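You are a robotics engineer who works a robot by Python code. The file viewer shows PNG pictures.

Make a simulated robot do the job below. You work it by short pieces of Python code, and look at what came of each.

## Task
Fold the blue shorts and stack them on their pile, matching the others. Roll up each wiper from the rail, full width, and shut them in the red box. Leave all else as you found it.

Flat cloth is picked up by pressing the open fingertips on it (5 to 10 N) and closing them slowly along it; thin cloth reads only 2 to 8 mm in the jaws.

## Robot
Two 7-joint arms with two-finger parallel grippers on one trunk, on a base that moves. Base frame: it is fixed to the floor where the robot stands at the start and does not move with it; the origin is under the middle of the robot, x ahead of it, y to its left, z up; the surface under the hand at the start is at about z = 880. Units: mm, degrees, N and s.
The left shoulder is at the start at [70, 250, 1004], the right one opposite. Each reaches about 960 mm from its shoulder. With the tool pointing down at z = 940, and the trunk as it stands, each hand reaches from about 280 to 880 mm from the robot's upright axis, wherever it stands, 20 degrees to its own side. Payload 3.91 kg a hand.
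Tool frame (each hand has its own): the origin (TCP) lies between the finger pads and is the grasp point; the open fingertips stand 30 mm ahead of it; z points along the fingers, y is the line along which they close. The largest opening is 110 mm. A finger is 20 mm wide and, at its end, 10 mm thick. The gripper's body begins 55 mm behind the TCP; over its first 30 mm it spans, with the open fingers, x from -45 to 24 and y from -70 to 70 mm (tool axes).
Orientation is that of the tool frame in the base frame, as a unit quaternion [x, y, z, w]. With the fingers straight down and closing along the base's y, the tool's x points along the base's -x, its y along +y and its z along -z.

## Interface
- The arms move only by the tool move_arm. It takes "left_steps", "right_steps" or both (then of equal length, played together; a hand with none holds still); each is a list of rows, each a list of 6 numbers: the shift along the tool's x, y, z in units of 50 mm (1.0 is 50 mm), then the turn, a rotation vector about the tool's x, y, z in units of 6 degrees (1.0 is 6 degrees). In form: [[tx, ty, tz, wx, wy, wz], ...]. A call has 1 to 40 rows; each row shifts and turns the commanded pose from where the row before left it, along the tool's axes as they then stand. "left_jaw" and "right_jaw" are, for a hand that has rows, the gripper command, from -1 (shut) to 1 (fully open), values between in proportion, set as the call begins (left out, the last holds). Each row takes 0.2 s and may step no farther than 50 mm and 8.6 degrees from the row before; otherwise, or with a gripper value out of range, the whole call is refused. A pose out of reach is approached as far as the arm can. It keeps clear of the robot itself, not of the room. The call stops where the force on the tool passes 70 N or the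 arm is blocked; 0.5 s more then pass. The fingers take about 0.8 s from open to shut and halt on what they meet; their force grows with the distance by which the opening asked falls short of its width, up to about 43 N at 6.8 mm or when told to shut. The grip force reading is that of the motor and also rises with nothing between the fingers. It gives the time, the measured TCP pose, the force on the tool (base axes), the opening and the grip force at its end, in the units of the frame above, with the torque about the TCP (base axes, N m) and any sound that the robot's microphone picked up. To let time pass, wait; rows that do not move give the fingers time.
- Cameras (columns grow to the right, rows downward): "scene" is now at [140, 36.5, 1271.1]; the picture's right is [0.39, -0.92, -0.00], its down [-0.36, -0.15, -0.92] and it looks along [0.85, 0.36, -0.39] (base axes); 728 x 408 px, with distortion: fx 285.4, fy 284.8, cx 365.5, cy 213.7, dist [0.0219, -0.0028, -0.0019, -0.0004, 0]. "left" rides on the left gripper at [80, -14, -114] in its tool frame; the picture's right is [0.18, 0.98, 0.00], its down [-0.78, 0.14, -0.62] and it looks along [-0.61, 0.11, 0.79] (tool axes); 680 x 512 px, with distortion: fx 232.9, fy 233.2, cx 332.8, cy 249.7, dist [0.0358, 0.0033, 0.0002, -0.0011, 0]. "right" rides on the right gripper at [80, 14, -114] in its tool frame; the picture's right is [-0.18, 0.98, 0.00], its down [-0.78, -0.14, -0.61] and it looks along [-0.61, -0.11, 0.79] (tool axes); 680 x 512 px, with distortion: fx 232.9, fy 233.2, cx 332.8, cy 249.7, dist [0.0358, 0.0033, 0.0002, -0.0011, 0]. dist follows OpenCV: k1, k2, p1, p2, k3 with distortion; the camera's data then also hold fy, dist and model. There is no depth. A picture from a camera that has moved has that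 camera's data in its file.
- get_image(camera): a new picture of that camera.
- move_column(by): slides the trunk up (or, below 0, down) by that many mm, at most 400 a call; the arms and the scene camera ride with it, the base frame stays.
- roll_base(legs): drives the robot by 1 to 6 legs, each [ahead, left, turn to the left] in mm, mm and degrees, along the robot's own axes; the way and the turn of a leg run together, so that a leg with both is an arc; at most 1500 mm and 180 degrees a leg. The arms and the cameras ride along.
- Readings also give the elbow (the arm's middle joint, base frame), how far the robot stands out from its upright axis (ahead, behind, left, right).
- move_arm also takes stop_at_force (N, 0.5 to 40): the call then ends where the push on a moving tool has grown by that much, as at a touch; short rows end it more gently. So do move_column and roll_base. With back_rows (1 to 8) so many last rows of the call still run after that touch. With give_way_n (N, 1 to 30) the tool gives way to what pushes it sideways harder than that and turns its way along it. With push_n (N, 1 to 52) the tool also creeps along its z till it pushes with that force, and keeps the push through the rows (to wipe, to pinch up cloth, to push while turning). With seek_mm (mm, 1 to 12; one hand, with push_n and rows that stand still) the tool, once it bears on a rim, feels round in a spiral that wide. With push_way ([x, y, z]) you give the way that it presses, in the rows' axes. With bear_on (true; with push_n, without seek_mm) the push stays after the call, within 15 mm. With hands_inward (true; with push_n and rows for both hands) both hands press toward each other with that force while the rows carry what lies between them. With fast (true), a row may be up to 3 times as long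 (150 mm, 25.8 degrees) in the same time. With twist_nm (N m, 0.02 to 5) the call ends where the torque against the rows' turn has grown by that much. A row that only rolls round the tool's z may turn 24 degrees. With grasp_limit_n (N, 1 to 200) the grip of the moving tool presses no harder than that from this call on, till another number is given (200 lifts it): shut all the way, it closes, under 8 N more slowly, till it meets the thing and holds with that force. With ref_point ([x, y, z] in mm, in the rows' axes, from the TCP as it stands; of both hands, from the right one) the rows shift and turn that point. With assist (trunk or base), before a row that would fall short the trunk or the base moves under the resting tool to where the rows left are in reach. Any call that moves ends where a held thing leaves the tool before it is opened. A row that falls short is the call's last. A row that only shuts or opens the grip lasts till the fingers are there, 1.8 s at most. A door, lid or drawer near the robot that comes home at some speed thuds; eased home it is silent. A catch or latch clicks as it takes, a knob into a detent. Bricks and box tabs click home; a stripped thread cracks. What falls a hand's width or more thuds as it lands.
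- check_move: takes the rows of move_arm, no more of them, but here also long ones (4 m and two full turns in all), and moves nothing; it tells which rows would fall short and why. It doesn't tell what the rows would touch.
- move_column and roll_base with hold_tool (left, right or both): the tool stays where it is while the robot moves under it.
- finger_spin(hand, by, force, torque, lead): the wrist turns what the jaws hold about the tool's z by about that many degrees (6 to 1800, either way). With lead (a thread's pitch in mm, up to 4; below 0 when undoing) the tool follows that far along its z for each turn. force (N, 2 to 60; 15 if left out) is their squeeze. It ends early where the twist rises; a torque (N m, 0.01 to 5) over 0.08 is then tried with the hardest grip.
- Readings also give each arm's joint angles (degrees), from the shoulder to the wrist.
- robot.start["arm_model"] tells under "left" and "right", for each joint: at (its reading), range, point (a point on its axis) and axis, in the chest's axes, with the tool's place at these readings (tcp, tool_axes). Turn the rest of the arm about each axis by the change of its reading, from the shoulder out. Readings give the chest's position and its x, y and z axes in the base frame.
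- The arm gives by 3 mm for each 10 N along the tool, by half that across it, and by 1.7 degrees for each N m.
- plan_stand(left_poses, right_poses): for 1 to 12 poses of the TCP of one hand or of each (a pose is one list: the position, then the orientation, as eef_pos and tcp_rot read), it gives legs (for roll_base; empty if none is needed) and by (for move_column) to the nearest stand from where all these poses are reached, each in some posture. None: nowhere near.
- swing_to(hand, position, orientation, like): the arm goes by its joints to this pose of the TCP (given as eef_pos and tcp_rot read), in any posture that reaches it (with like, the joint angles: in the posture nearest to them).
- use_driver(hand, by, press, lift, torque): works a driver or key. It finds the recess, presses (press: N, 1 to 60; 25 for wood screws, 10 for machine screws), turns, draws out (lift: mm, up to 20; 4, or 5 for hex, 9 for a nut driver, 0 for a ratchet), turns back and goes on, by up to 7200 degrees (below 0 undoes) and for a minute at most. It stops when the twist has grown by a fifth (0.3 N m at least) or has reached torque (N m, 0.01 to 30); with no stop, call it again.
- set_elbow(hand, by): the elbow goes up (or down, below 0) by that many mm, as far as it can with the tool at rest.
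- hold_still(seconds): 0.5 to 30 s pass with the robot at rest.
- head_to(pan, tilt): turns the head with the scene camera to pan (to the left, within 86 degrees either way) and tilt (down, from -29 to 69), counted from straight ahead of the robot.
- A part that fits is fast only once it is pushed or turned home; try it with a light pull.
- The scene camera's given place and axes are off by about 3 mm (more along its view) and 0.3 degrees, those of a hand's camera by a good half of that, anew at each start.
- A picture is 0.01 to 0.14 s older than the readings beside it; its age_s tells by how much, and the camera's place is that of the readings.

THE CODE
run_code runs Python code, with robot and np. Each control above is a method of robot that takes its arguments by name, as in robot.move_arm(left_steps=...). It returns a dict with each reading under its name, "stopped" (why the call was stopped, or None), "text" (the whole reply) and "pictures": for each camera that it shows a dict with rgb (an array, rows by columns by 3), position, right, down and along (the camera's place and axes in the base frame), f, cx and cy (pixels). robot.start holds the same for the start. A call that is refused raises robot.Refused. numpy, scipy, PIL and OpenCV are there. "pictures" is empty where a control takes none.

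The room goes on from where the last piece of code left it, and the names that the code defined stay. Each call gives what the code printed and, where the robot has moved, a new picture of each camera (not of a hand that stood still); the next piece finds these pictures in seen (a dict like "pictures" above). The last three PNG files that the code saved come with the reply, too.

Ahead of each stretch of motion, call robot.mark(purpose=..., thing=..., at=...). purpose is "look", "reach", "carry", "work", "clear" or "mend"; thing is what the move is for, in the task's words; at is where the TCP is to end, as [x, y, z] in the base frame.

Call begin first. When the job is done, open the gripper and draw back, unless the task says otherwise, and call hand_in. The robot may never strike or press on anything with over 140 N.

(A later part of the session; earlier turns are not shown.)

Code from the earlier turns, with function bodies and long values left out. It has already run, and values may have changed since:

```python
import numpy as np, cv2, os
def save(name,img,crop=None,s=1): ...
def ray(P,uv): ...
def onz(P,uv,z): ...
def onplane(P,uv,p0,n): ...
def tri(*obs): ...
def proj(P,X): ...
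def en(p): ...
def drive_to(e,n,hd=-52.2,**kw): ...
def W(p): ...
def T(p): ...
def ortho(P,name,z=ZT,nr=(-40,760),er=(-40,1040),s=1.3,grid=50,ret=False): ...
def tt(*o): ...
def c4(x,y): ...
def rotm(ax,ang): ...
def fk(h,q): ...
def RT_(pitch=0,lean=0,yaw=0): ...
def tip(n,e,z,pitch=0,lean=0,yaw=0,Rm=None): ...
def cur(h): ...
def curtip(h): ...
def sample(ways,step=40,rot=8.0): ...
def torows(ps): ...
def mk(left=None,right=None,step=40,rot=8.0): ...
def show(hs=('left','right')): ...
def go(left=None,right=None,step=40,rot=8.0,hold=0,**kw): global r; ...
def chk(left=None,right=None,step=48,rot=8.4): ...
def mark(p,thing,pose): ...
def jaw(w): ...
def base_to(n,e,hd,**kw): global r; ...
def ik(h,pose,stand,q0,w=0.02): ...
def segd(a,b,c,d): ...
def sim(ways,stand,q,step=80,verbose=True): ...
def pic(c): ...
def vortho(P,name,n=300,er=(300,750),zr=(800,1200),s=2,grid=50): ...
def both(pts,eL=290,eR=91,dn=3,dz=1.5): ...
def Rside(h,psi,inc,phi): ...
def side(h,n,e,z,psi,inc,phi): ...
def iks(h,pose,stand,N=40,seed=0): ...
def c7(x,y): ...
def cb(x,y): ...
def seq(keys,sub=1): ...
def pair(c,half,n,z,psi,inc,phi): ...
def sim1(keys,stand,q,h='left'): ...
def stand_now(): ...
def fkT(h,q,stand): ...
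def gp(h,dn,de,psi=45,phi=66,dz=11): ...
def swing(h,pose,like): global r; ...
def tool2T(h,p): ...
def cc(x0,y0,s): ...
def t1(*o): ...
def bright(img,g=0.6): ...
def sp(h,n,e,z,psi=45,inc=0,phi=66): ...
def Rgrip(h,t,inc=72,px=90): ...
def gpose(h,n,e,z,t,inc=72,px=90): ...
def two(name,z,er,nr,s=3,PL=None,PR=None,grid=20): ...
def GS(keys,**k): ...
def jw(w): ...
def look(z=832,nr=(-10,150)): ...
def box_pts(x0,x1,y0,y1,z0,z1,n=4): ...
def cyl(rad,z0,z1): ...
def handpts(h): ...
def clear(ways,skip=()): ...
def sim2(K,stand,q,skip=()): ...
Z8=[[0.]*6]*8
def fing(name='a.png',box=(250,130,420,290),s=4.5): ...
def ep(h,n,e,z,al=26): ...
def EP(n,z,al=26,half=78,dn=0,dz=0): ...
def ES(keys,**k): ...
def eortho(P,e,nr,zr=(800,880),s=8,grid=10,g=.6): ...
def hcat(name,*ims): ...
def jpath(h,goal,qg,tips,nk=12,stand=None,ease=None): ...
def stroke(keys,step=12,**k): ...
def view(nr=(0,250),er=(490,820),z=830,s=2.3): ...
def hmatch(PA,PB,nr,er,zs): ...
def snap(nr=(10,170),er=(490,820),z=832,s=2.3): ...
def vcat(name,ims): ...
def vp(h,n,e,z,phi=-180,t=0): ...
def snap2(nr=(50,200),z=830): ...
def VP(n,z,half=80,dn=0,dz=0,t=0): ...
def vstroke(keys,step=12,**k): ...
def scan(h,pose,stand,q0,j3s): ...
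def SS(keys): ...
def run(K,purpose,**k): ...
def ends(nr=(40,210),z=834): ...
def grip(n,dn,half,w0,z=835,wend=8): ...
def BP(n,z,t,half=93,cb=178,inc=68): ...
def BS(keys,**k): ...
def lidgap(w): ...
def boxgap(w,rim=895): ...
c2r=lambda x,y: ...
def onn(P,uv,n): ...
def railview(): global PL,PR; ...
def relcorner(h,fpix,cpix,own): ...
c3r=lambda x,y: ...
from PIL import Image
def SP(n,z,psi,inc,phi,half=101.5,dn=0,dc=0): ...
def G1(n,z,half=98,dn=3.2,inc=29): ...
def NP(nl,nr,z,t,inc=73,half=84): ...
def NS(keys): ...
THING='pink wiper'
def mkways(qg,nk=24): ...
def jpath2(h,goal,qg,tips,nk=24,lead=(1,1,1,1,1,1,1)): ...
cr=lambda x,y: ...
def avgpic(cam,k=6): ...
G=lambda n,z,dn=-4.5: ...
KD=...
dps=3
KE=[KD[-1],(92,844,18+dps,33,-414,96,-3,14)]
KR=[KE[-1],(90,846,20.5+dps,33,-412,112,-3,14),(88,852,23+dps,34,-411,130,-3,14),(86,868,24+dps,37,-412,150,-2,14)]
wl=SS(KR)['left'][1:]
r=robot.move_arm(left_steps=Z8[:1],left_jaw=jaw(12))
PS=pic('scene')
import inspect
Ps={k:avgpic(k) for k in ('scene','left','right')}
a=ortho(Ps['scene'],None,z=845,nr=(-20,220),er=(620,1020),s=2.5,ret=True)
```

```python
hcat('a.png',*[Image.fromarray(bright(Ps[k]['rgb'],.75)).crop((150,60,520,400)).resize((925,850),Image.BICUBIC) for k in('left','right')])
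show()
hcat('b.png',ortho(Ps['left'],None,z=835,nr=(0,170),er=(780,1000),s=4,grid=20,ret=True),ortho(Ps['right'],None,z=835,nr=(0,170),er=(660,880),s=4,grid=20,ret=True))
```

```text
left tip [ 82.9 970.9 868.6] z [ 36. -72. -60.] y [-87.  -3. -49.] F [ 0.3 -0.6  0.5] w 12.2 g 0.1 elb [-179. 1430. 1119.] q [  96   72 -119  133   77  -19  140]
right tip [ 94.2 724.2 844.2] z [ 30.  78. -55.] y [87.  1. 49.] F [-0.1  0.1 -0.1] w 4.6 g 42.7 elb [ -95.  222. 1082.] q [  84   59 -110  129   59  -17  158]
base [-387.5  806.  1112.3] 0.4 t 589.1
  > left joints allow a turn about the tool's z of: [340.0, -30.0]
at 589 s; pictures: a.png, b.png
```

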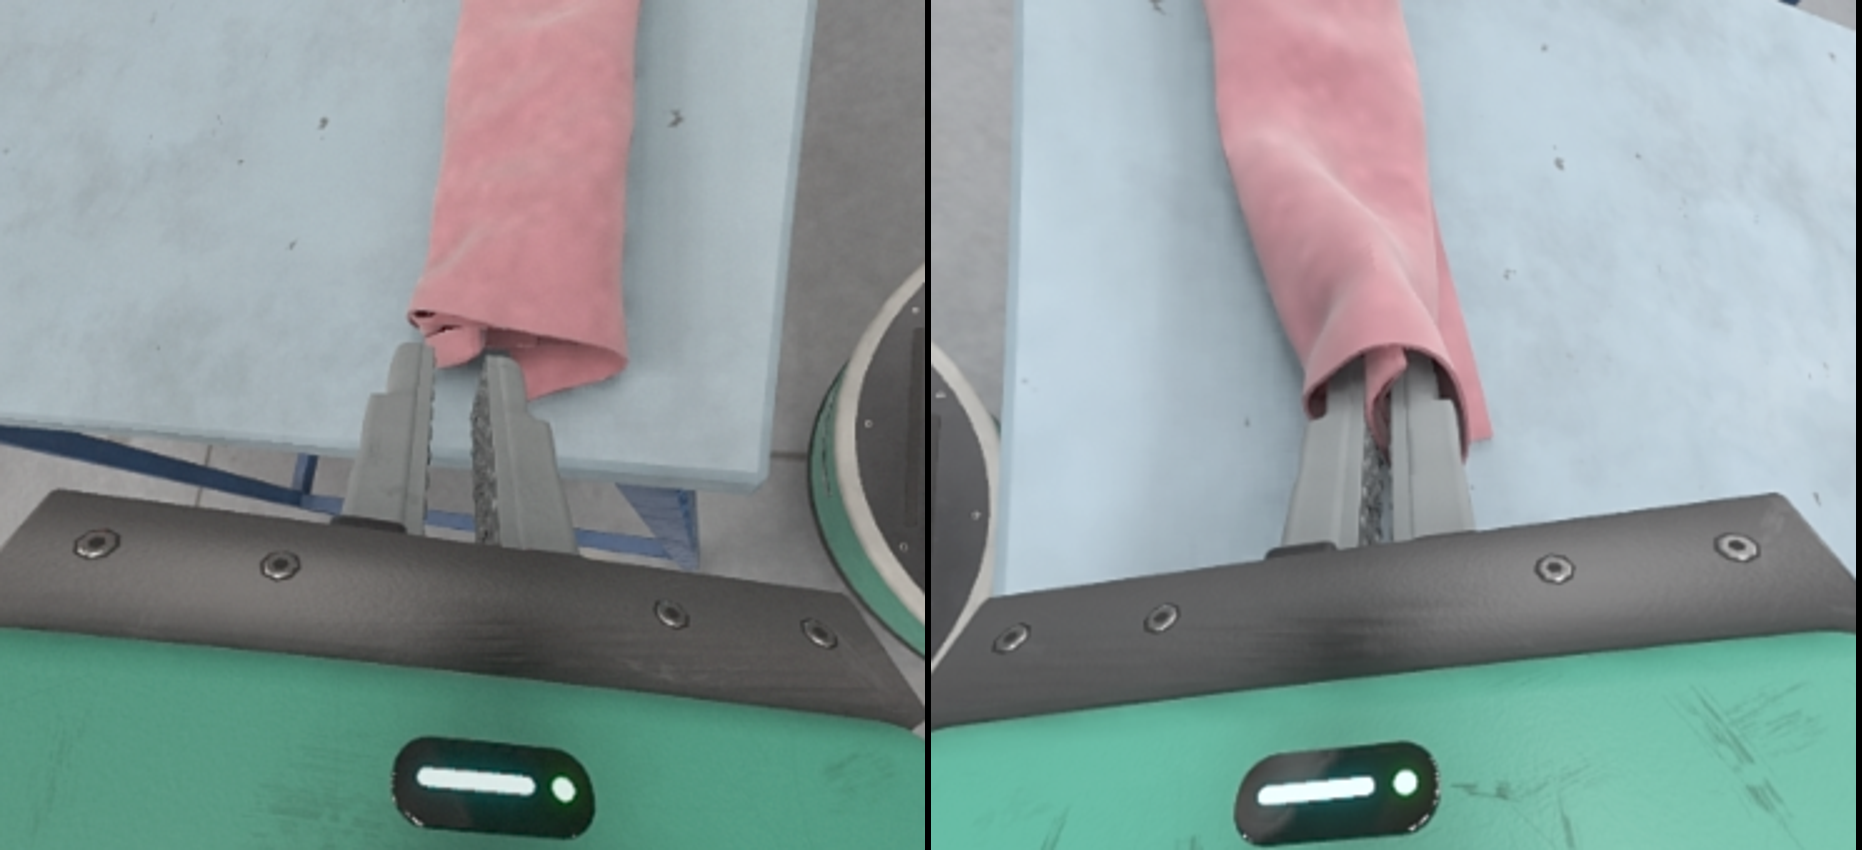

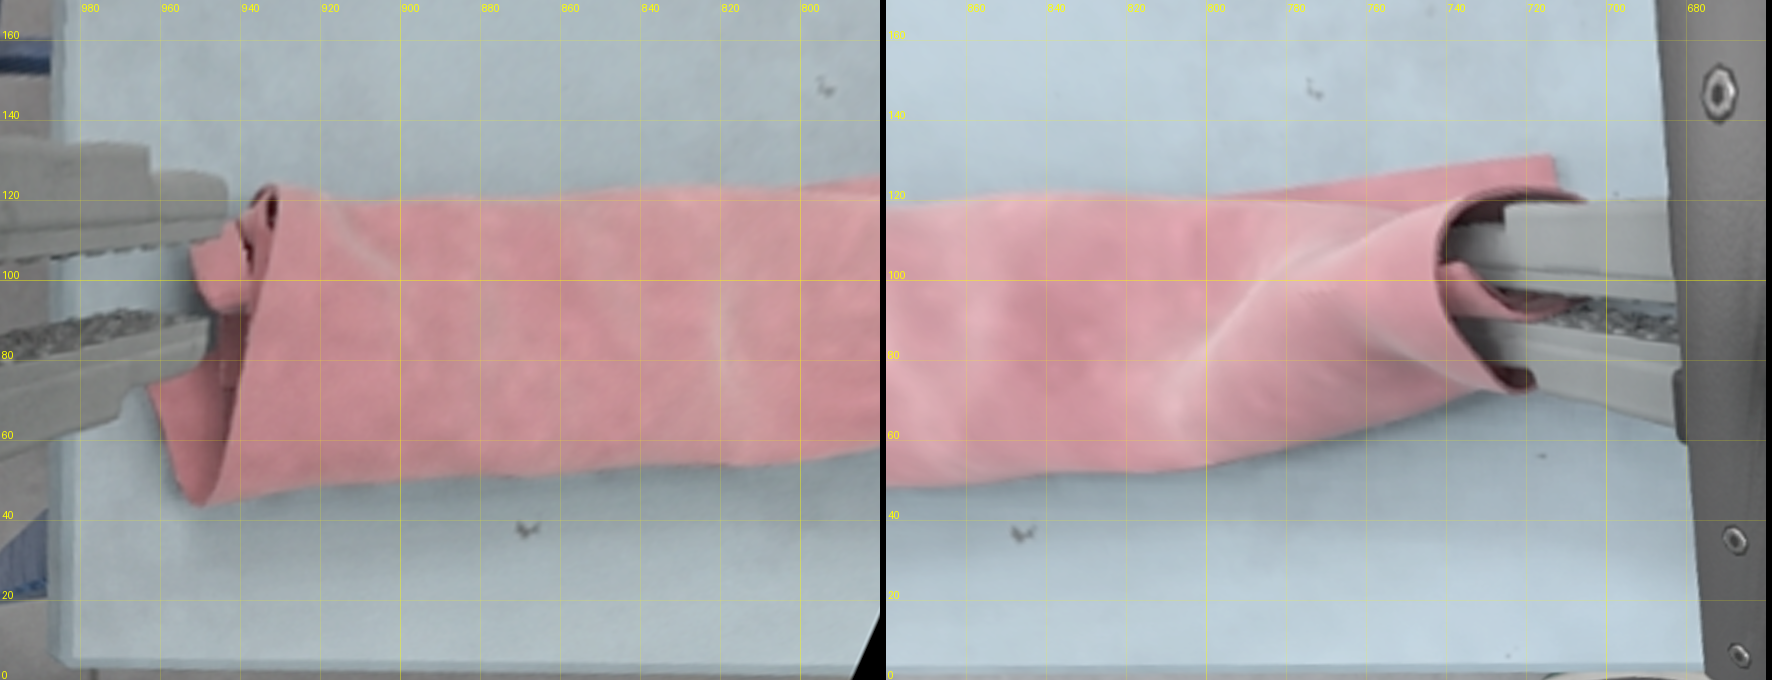

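```python
qn=lambda:{h:np.array(r[h+'_joint angles'],float) for h in('left','right')}
wl=[sp('left',83,962,884,17,48,-428),sp('left',83,935,888,6,61,-444),sp('left',84,912,872,0,68,-450)]
w={'left':[cur('left')]+wl}
sim(w,stand_now(),qn(),step=20);clear(w);chk(left=wl)
for k in range(1,4): sim({'left':[cur('left')]+wl[:k]},stand_now(),qn(),step=20)
sim({'left':[cur('left')]+wl+[sp('left',84,912,828,0,68,-450)]},stand_now(),qn(),step=20)
```

```text
err 0.0 clear 1000000000 ('left', array([ 107,   45, -117,  122,  101,  -50,  160]), array([ -34., 1325., 1193.]))
{}
every row is in reach
err 0.0 clear 1000000000 ('left', array([ 102,   65, -116,  129,   96,  -34,  141]), array([-140., 1412., 1144.]))
err 0.0 clear 1000000000 ('left', array([ 107,   53, -116,  125,  102,  -47,  154]), array([ -76., 1366., 1179.]))
err 0.0 clear 1000000000 ('left', array([ 107,   45, -117,  122,  101,  -50,  160]), array([ -34., 1325., 1193.]))
err 0.0 clear 1000000000 ('left', array([ 103,   44, -119,  121,   96,  -47,  161]), array([ -24., 1320., 1173.]))
at 589 s; pictures: scene
```

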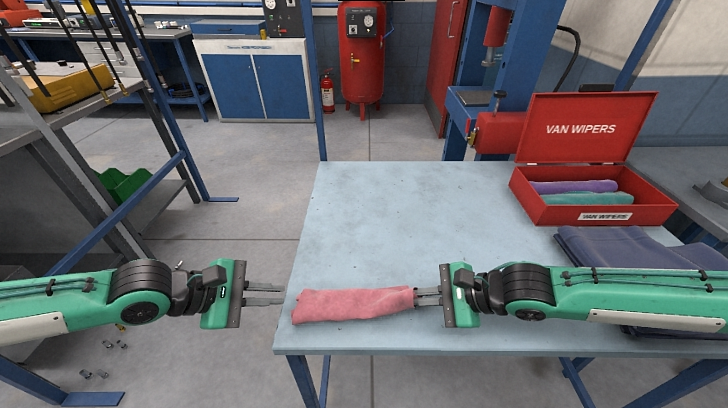

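```python
mark('reach',THING,wl[-1])
go(left=wl,step=30,left_jaw=jaw(92));show()
Pl=avgpic('left');S=avgpic('scene')
hcat('a.png',ortho(Pl,None,z=830,nr=(0,170),er=(780,1000),s=4,grid=20,ret=True),ortho(S,None,z=830,nr=(0,170),er=(780,1000),s=4,grid=20,ret=True))
```

```text
left tip [ 84.7 910.6 871.5] z [  0. -37. -93.] y [-100.    0.   -0.] F [ 0.3 -0.4  0. ] w 91.8 g 0.0 elb [ -34. 1325. 1195.] q [ 108   45 -117  123  100  -51  161]
right tip [ 94.7 723.5 844.1] z [ 30.  78. -54.] y [87.  1. 49.] F [ 0.1 -0.2  0. ] w 4.6 g 43.1 elb [ -95.  222. 1082.] q [  84   59 -110  128   59  -16  158]
base [-387.5  806.  1113.1] 0.4 t 590.7
  > left joints allow a turn about the tool's z of: [330.0, -10.0]
at 591 s; pictures: scene, left, a.png
```

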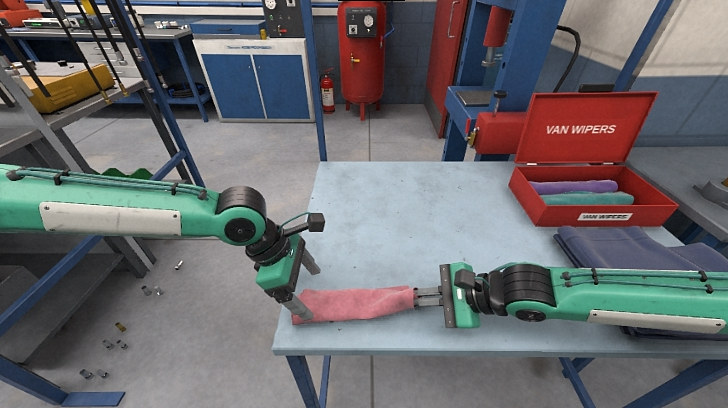

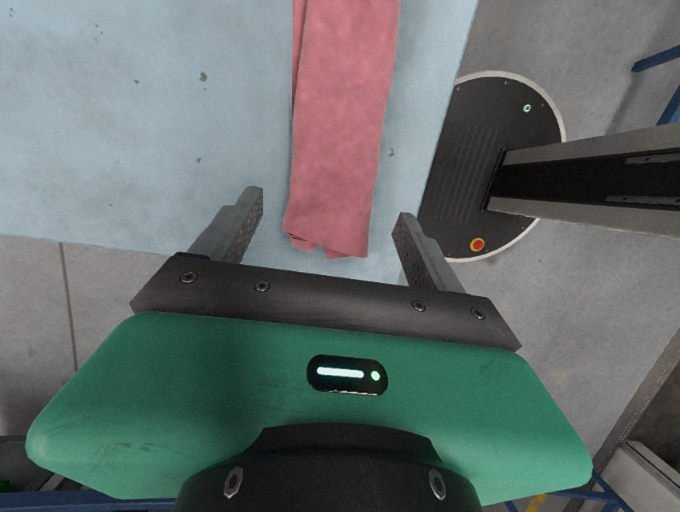

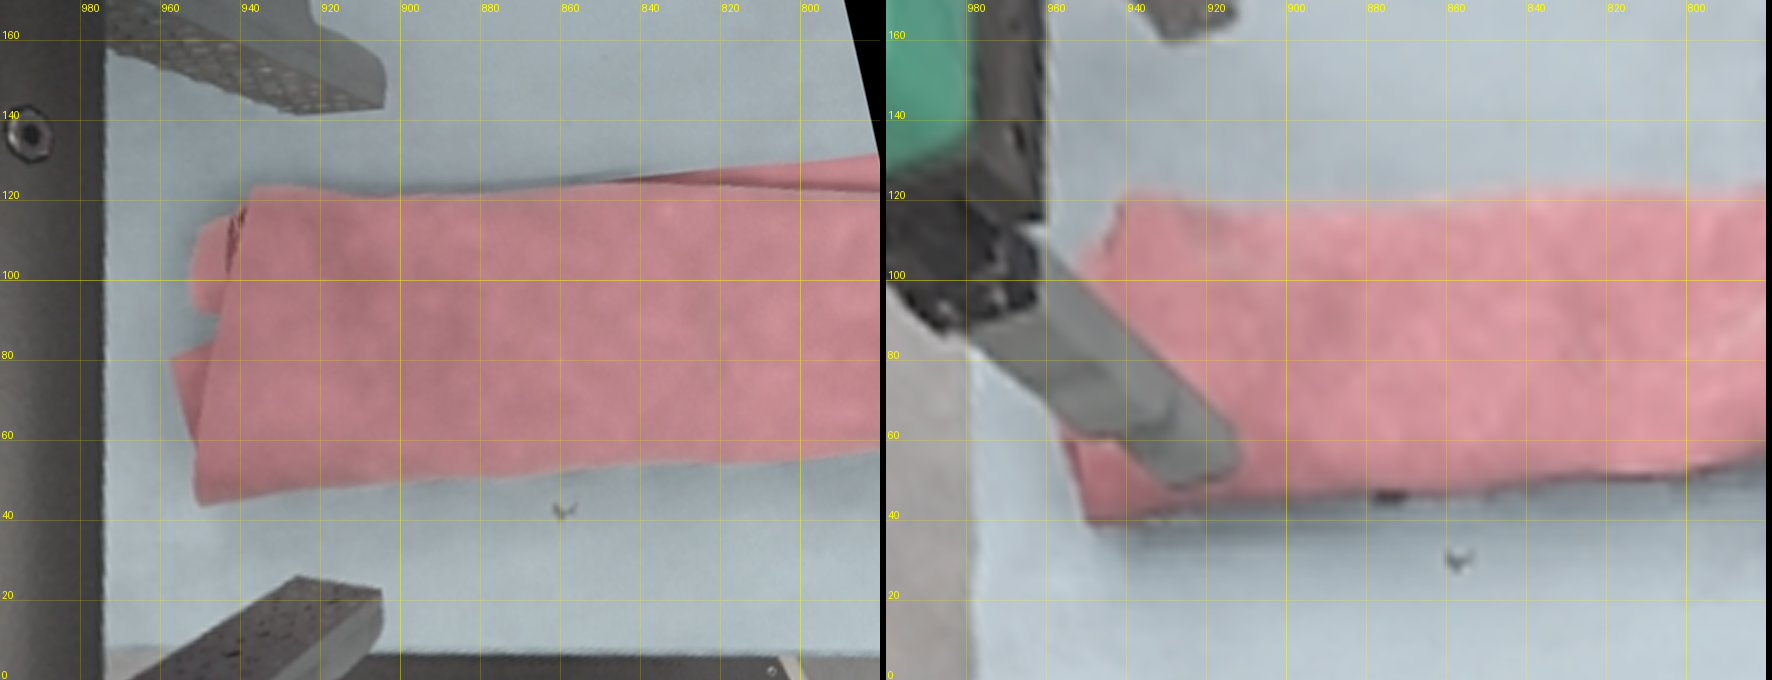

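```python
g=sp('left',85,910,828,0,68,-450);mark('reach',THING,g)
go(left=[g],step=25);show(('left',))
g=sp('left',90,910,829,0,68,-450)
go(left=[g],left_jaw=jaw(10),hold=4);show()
Pl=avgpic('left');S=avgpic('scene');Pr=avgpic('right')
hcat('a.png',*[Image.fromarray(bright(P['rgb'],.75)).crop((150,20,520,360)).resize((925,850),Image.BICUBIC) for P in(Pl,Pr)])
ortho(S,'b.png',z=840,nr=(-20,220),er=(620,1020),s=3)
```

```text
left tip [ 84.5 910.2 827.4] z [ -1. -37. -93.] y [-100.    0.    0.] F [ 0.4 -0.1  0. ] w 91.8 g 0.1 elb [ -22. 1318. 1176.] q [ 104   43 -120  121   96  -46  161]
base [-387.5  806.1 1112.2] 0.4 t 591.8
  > left joints allow a turn about the tool's z of: [330.0, -10.0]
left tip [ 90.9 910.2 829.7] z [  0. -38. -92.] y [-100.   -0.    0.] F [ 0.1 -1.3  0.4] w 12.7 g 13.4 elb [ -24. 1319. 1174.] q [ 104   44 -119  121   96  -46  161]
right tip [ 94.7 723.8 844. ] z [ 30.  78. -54.] y [87.  1. 49.] F [-0.1  1.1 -0.2] w 4.6 g 43.0 elb [ -95.  222. 1082.] q [  84   59 -110  128   59  -16  158]
base [-387.5  806.1 1112.2] 0.4 t 593.8
  > left_mean force: [-0.54, -0.6, 0.44]
  > right_mean force: [0.47, 0.45, -0.08]
  > left joints allow a turn about the tool's z of: [330.0, -10.0]
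at 594 s; pictures: scene, left, a.png, b.png
```

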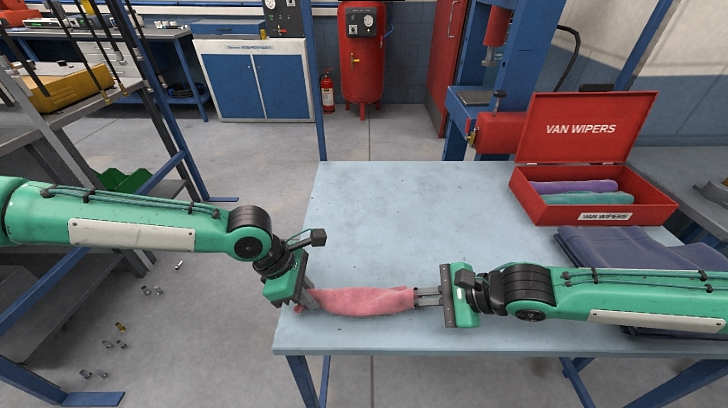

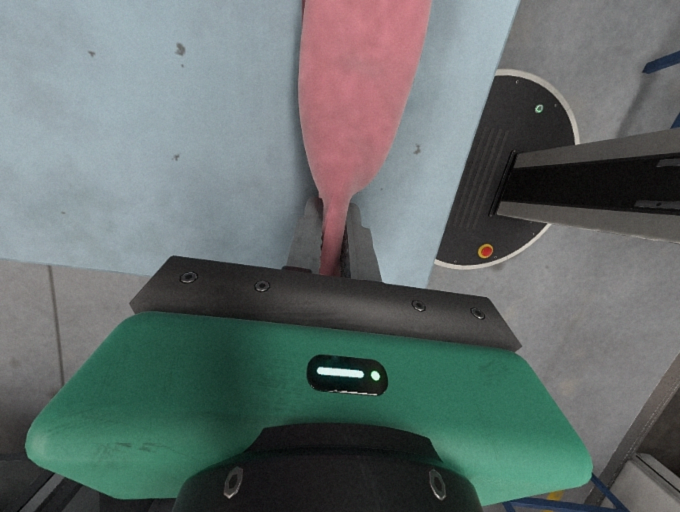

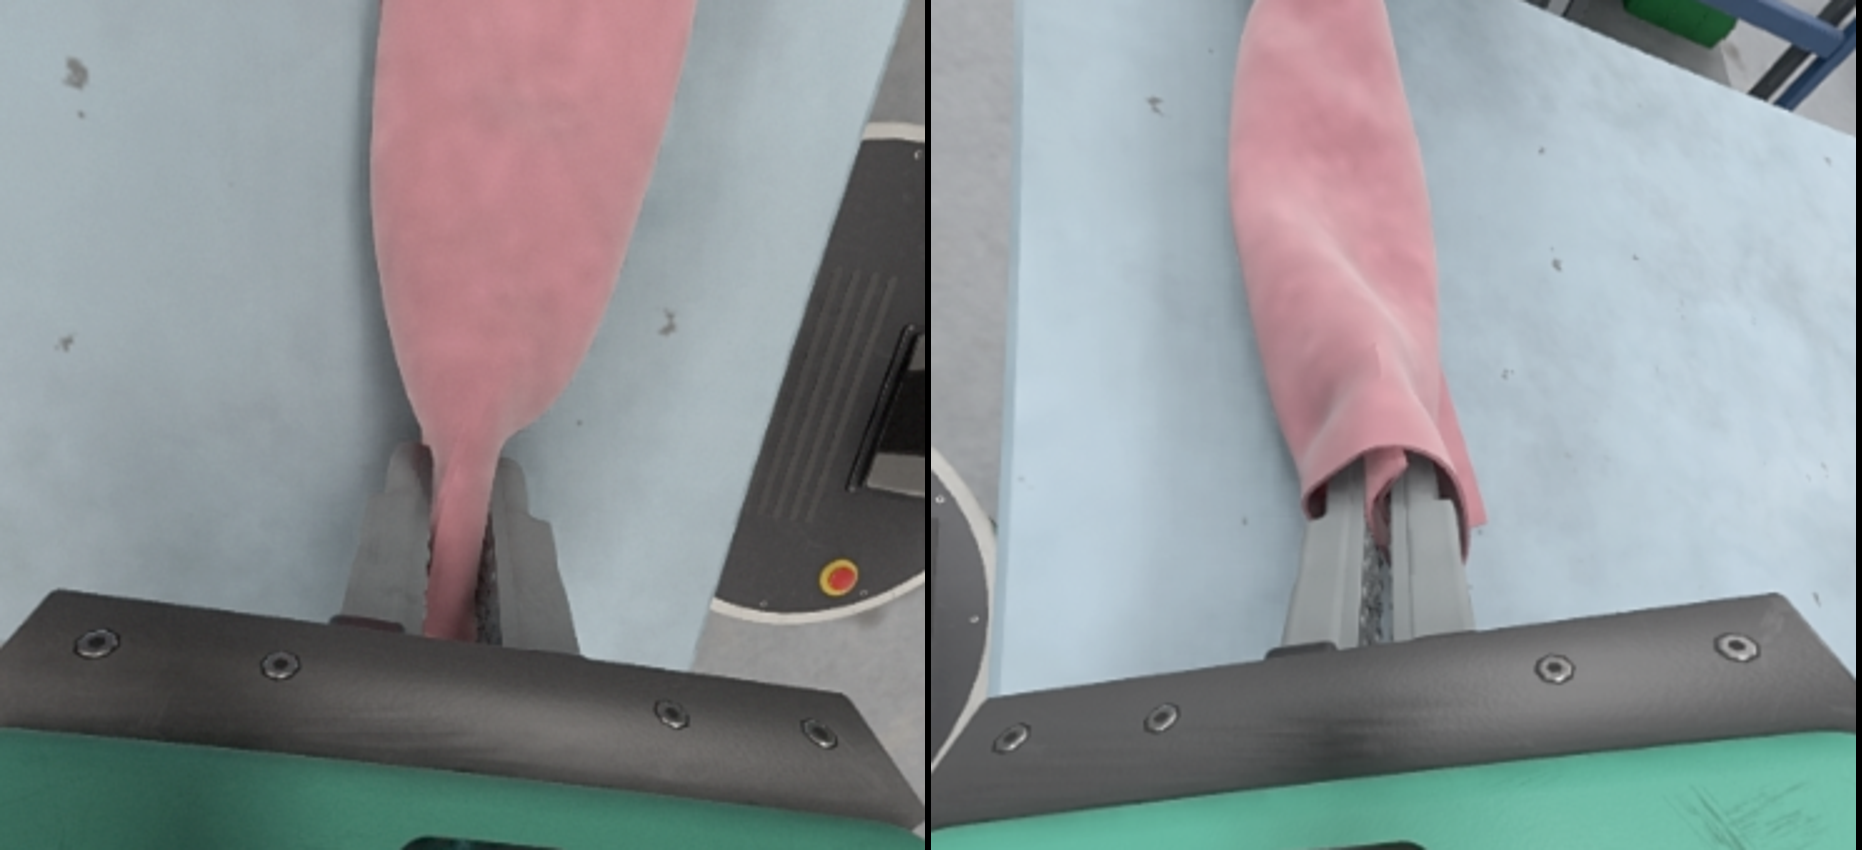

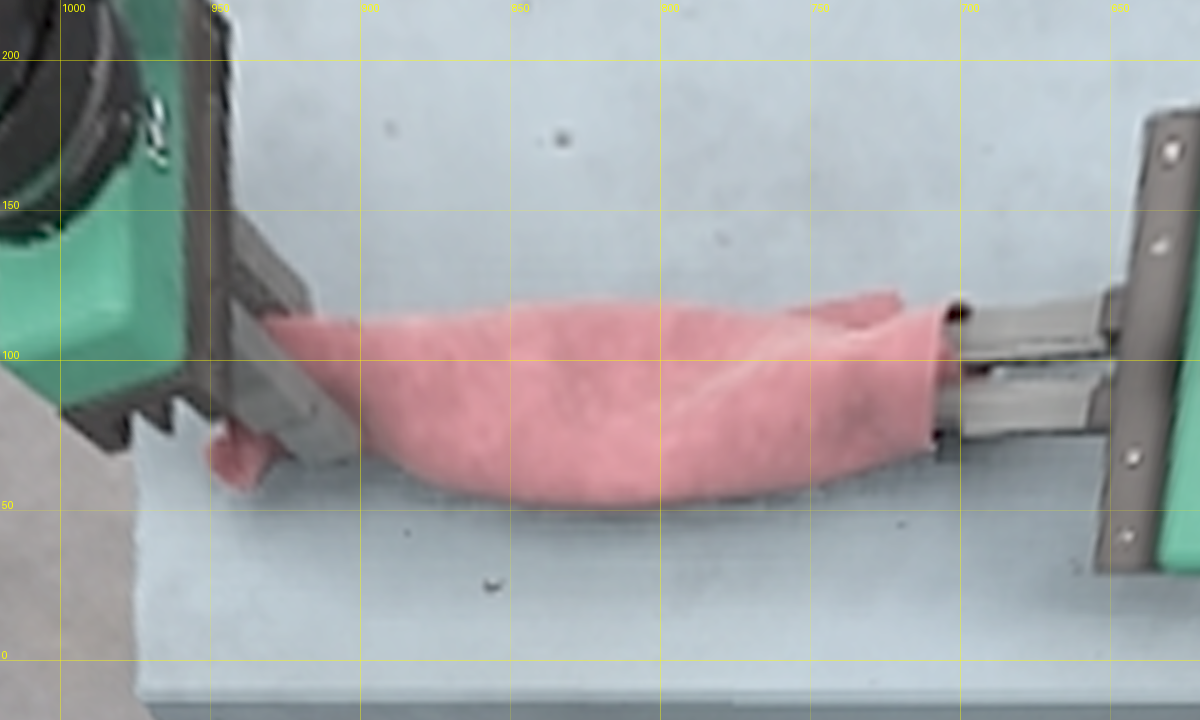

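```python
wr=SS(KR)['right'][1:]
for p in wr: print((p[0]+30*p[1][:,2]).round(1))
sim({'right':[cur('right')]+wr},stand_now(),qn(),step=20)
mark('clear',THING,wr[-1])
a=mk(right=wr,step=14)
r=robot.move_arm(right_steps=[[0.]*6]*2+a['right_steps'],right_jaw=jaw(11));show()
S=avgpic('scene');Pr=avgpic('right')
hcat('a.png',Image.fromarray(bright(Pr['rgb'],.75)).crop((150,20,520,360)).resize((925,850),Image.BICUBIC),ortho(Pr,None,z=835,nr=(0,170),er=(660,880),s=4,grid=20,ret=True))
ortho(S,'b.png',z=840,nr=(-20,220),er=(620,1020),s=3)
```

```text
[ 93.  708.5 846. ]
[ 91.  690.5 852. ]
[ 88.  670.5 868. ]
err 0.0 clear 1000000000 ('right', array([  89,   68, -110,  133,   64,  -22,  154]), array([-144.,  192., 1102.]))
left tip [ 90.7 910.  829.3] z [  0. -38. -93.] y [-100.   -1.    0.] F [0.3 0.3 0.7] w 12.2 g 11.9 elb [ -23. 1319. 1175.] q [ 104   44 -120  121   96  -46  161]
right tip [ 86.8 671.5 867.7] z [ 37.  71. -60.] y [87. -2. 50.] F [0.1 0.2 0. ] w 10.5 g 0.1 elb [-151.  191. 1089.] q [  83   69 -104  134   64  -25  153]
base [-387.5  806.1 1113.8] 0.4 t 596.6
  > right joints allow a turn about the tool's z of: [20.0, -360.0]
at 597 s; pictures: scene, right, a.png, b.png
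```

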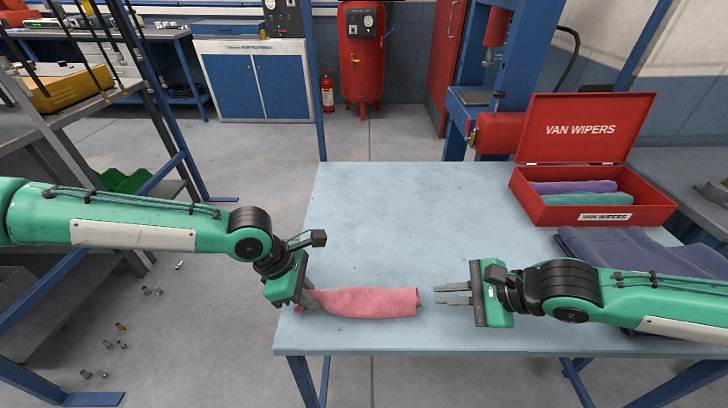

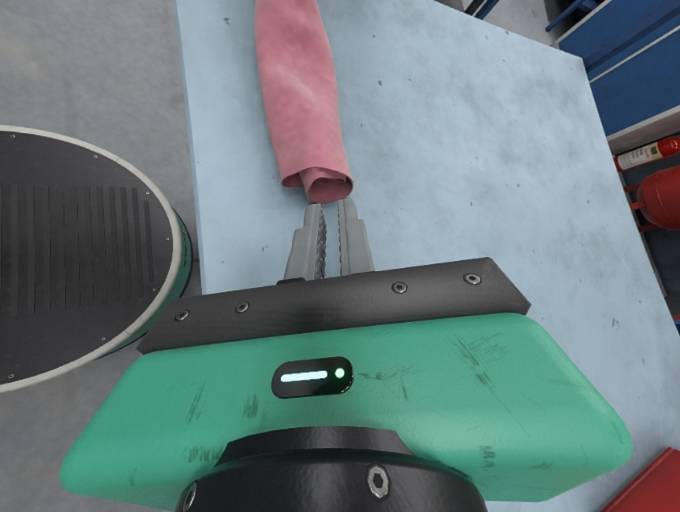

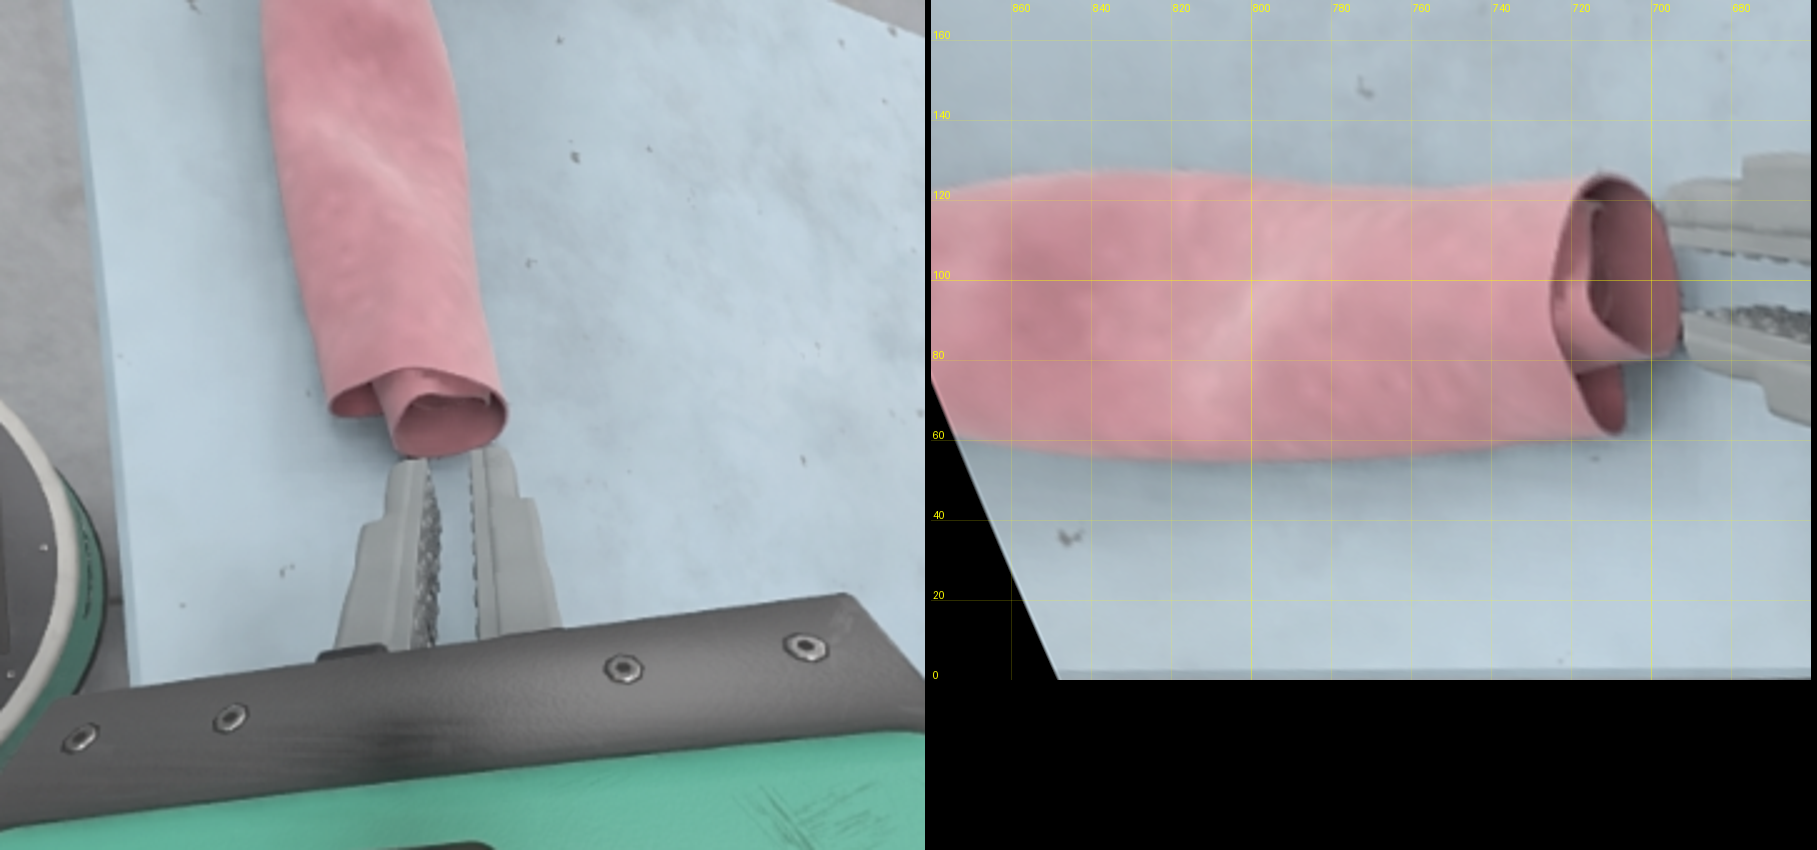

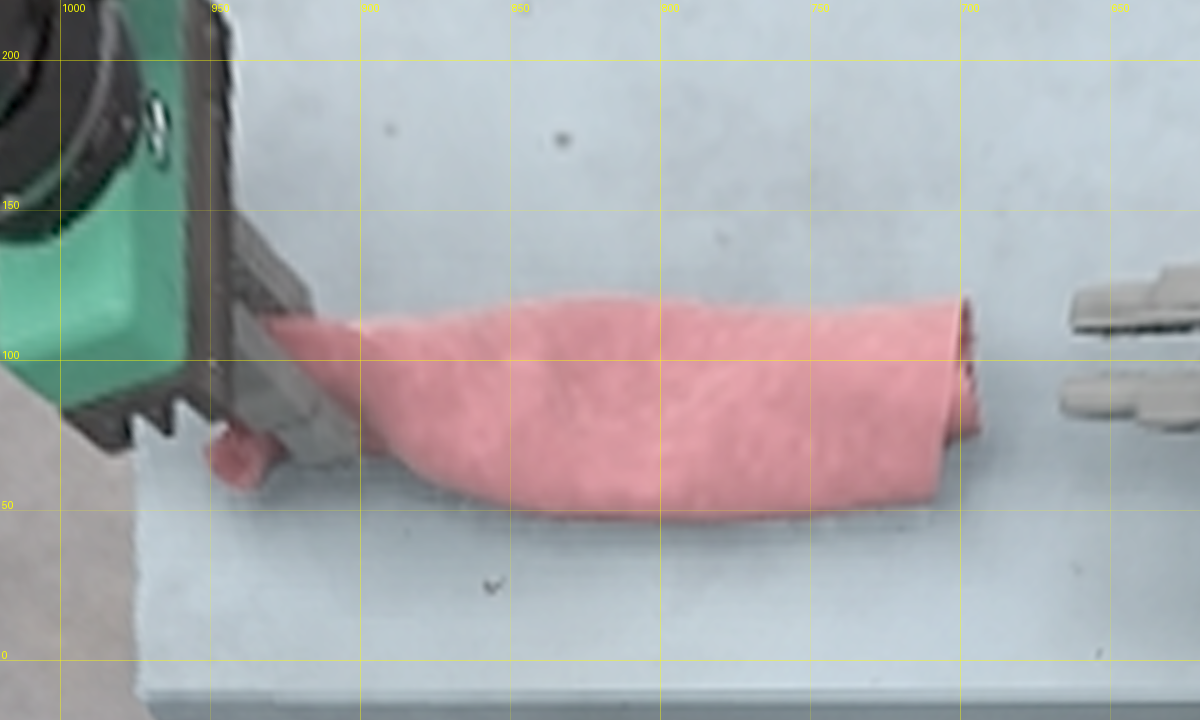

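```python
wr=[sp('right',88,682,888,17,48,-428),sp('right',89,710,893,6,61,-444),sp('right',89,735,874,0,68,-450)]
w={'right':[cur('right')]+wr,'left':[cur('left')]*4}
q=sim(w,stand_now(),qn(),step=20);clear(w);chk(right=wr)
```

```text
err 0.0 clear 104 ('right', array([  97,   42, -104,  121,   95,  -58,  166]), array([  -6.,  301., 1146.])) ('left', array([ 103,   43, -119,  120,   96,  -46,  160]), array([ -22., 1317., 1174.]))
{'table': (49, 'right', 0, 9), 'hands': 131}
every row is in reach
at 597 s; pictures: scene
```

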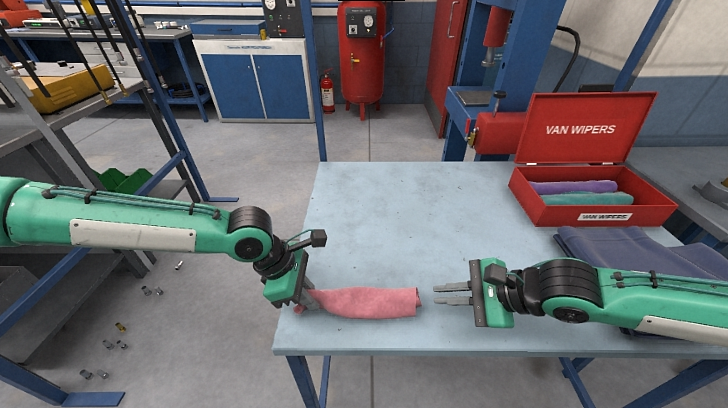

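```python
mark('reach',THING,wr[-1])
go(right=wr,step=30,right_jaw=jaw(88));show()
Pr=avgpic('right');S=avgpic('scene')
hcat('a.png',ortho(Pr,None,z=832,nr=(0,170),er=(660,880),s=4,grid=20,ret=True),ortho(S,None,z=832,nr=(0,170),er=(660,880),s=4,grid=20,ret=True))
```

```text
left tip [ 90.4 910.1 829.5] z [  0. -38. -92.] y [-100.   -1.   -0.] F [ 0.1 -0.1  0.3] w 12.2 g 12.1 elb [ -24. 1319. 1175.] q [ 104   44 -120  121   96  -46  161]
right tip [ 89.  734.8 874.3] z [ -0.  38. -93.] y [100.  -0.  -0.] F [ 0.2 -0.1 -0.1] w 87.5 g 0.0 elb [  -7.  302. 1157.] q [  99   42 -106  121   96  -57  166]
base [-387.5  806.  1112.4] 0.4 t 598.4
  > right joints allow a turn about the tool's z of: [30.0, -330.0]
at 598 s; pictures: scene, right, a.png
```

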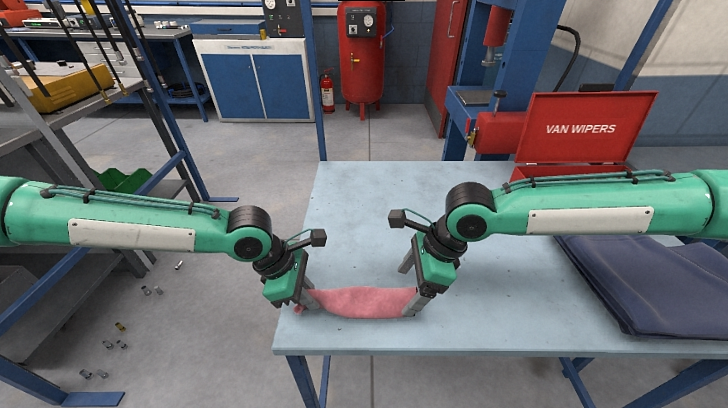

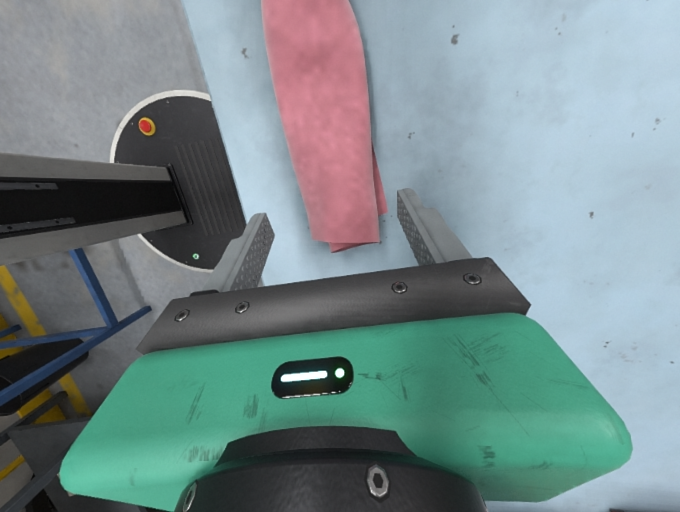

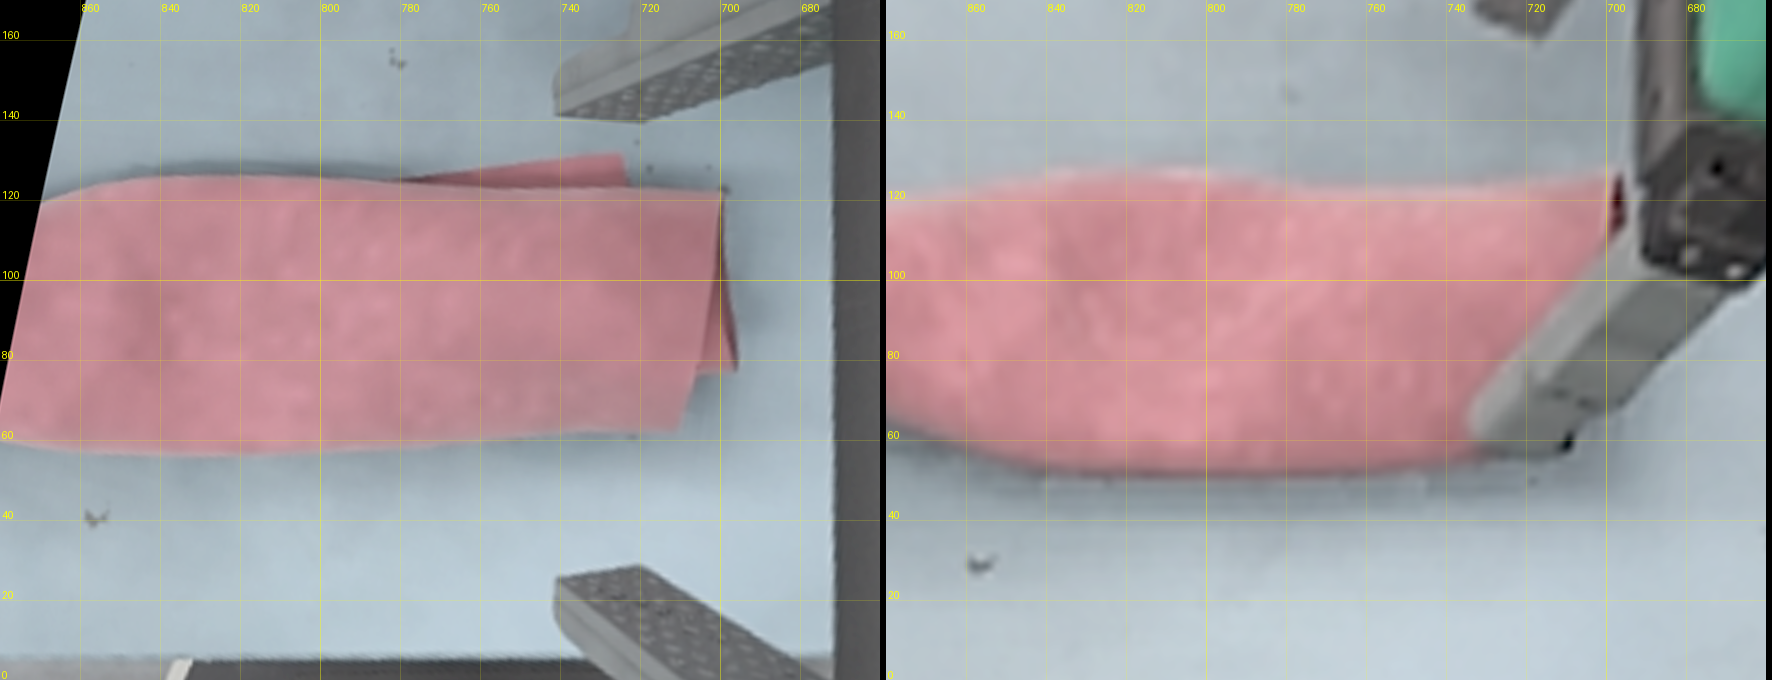

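```python
g=sp('right',95,737,828,0,68,-450);mark('reach',THING,g)
go(right=[g],step=25);show(('right',))
g=sp('right',92,737,829,0,68,-450)
go(right=[g],right_jaw=jaw(10),hold=4);show()
Pl=avgpic('left');S=avgpic('scene');Pr=avgpic('right')
hcat('a.png',*[Image.fromarray(bright(P['rgb'],.75)).crop((150,20,520,360)).resize((925,850),Image.BICUBIC) for P in(Pl,Pr)])
ortho(S,'b.png',z=840,nr=(-20,220),er=(620,1020),s=3)
```

```text
right tip [ 95.5 736.9 828.3] z [  0.  38. -93.] y [100.  -0.   0.] F [ 0.1  0.2 -0.1] w 87.5 g 0.0 elb [  -0.  308. 1131.] q [  94   41 -108  119   90  -53  166]
base [-387.5  806.1 1112.4] 0.4 t 599.7
  > right joints allow a turn about the tool's z of: [0.0, -330.0]
left tip [ 90.7 910.4 829.3] z [  0. -38. -92.] y [-100.   -1.   -0.] F [ 0.4 -0.6  0.8] w 12.2 g 12.2 elb [ -23. 1319. 1174.] q [ 104   44 -119  121   96  -46  161]
right tip [ 92.1 737.3 829.9] z [  0.  37. -93.] y [100.  -0.   0.] F [0.5 0.5 3.2] w 10.0 g 10.1 elb [   1.  308. 1132.] q [  95   41 -108  120   90  -54  167]
base [-387.5  806.1 1112.5] 0.4 t 601.2
  > left_mean force: [-0.08, -0.46, 0.81]
  > right_mean force: [0.38, 0.15, 1.43]
  > right joints allow a turn about the tool's z of: [0.0, -330.0]
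at 601 s; pictures: scene, right, a.png, b.png
```

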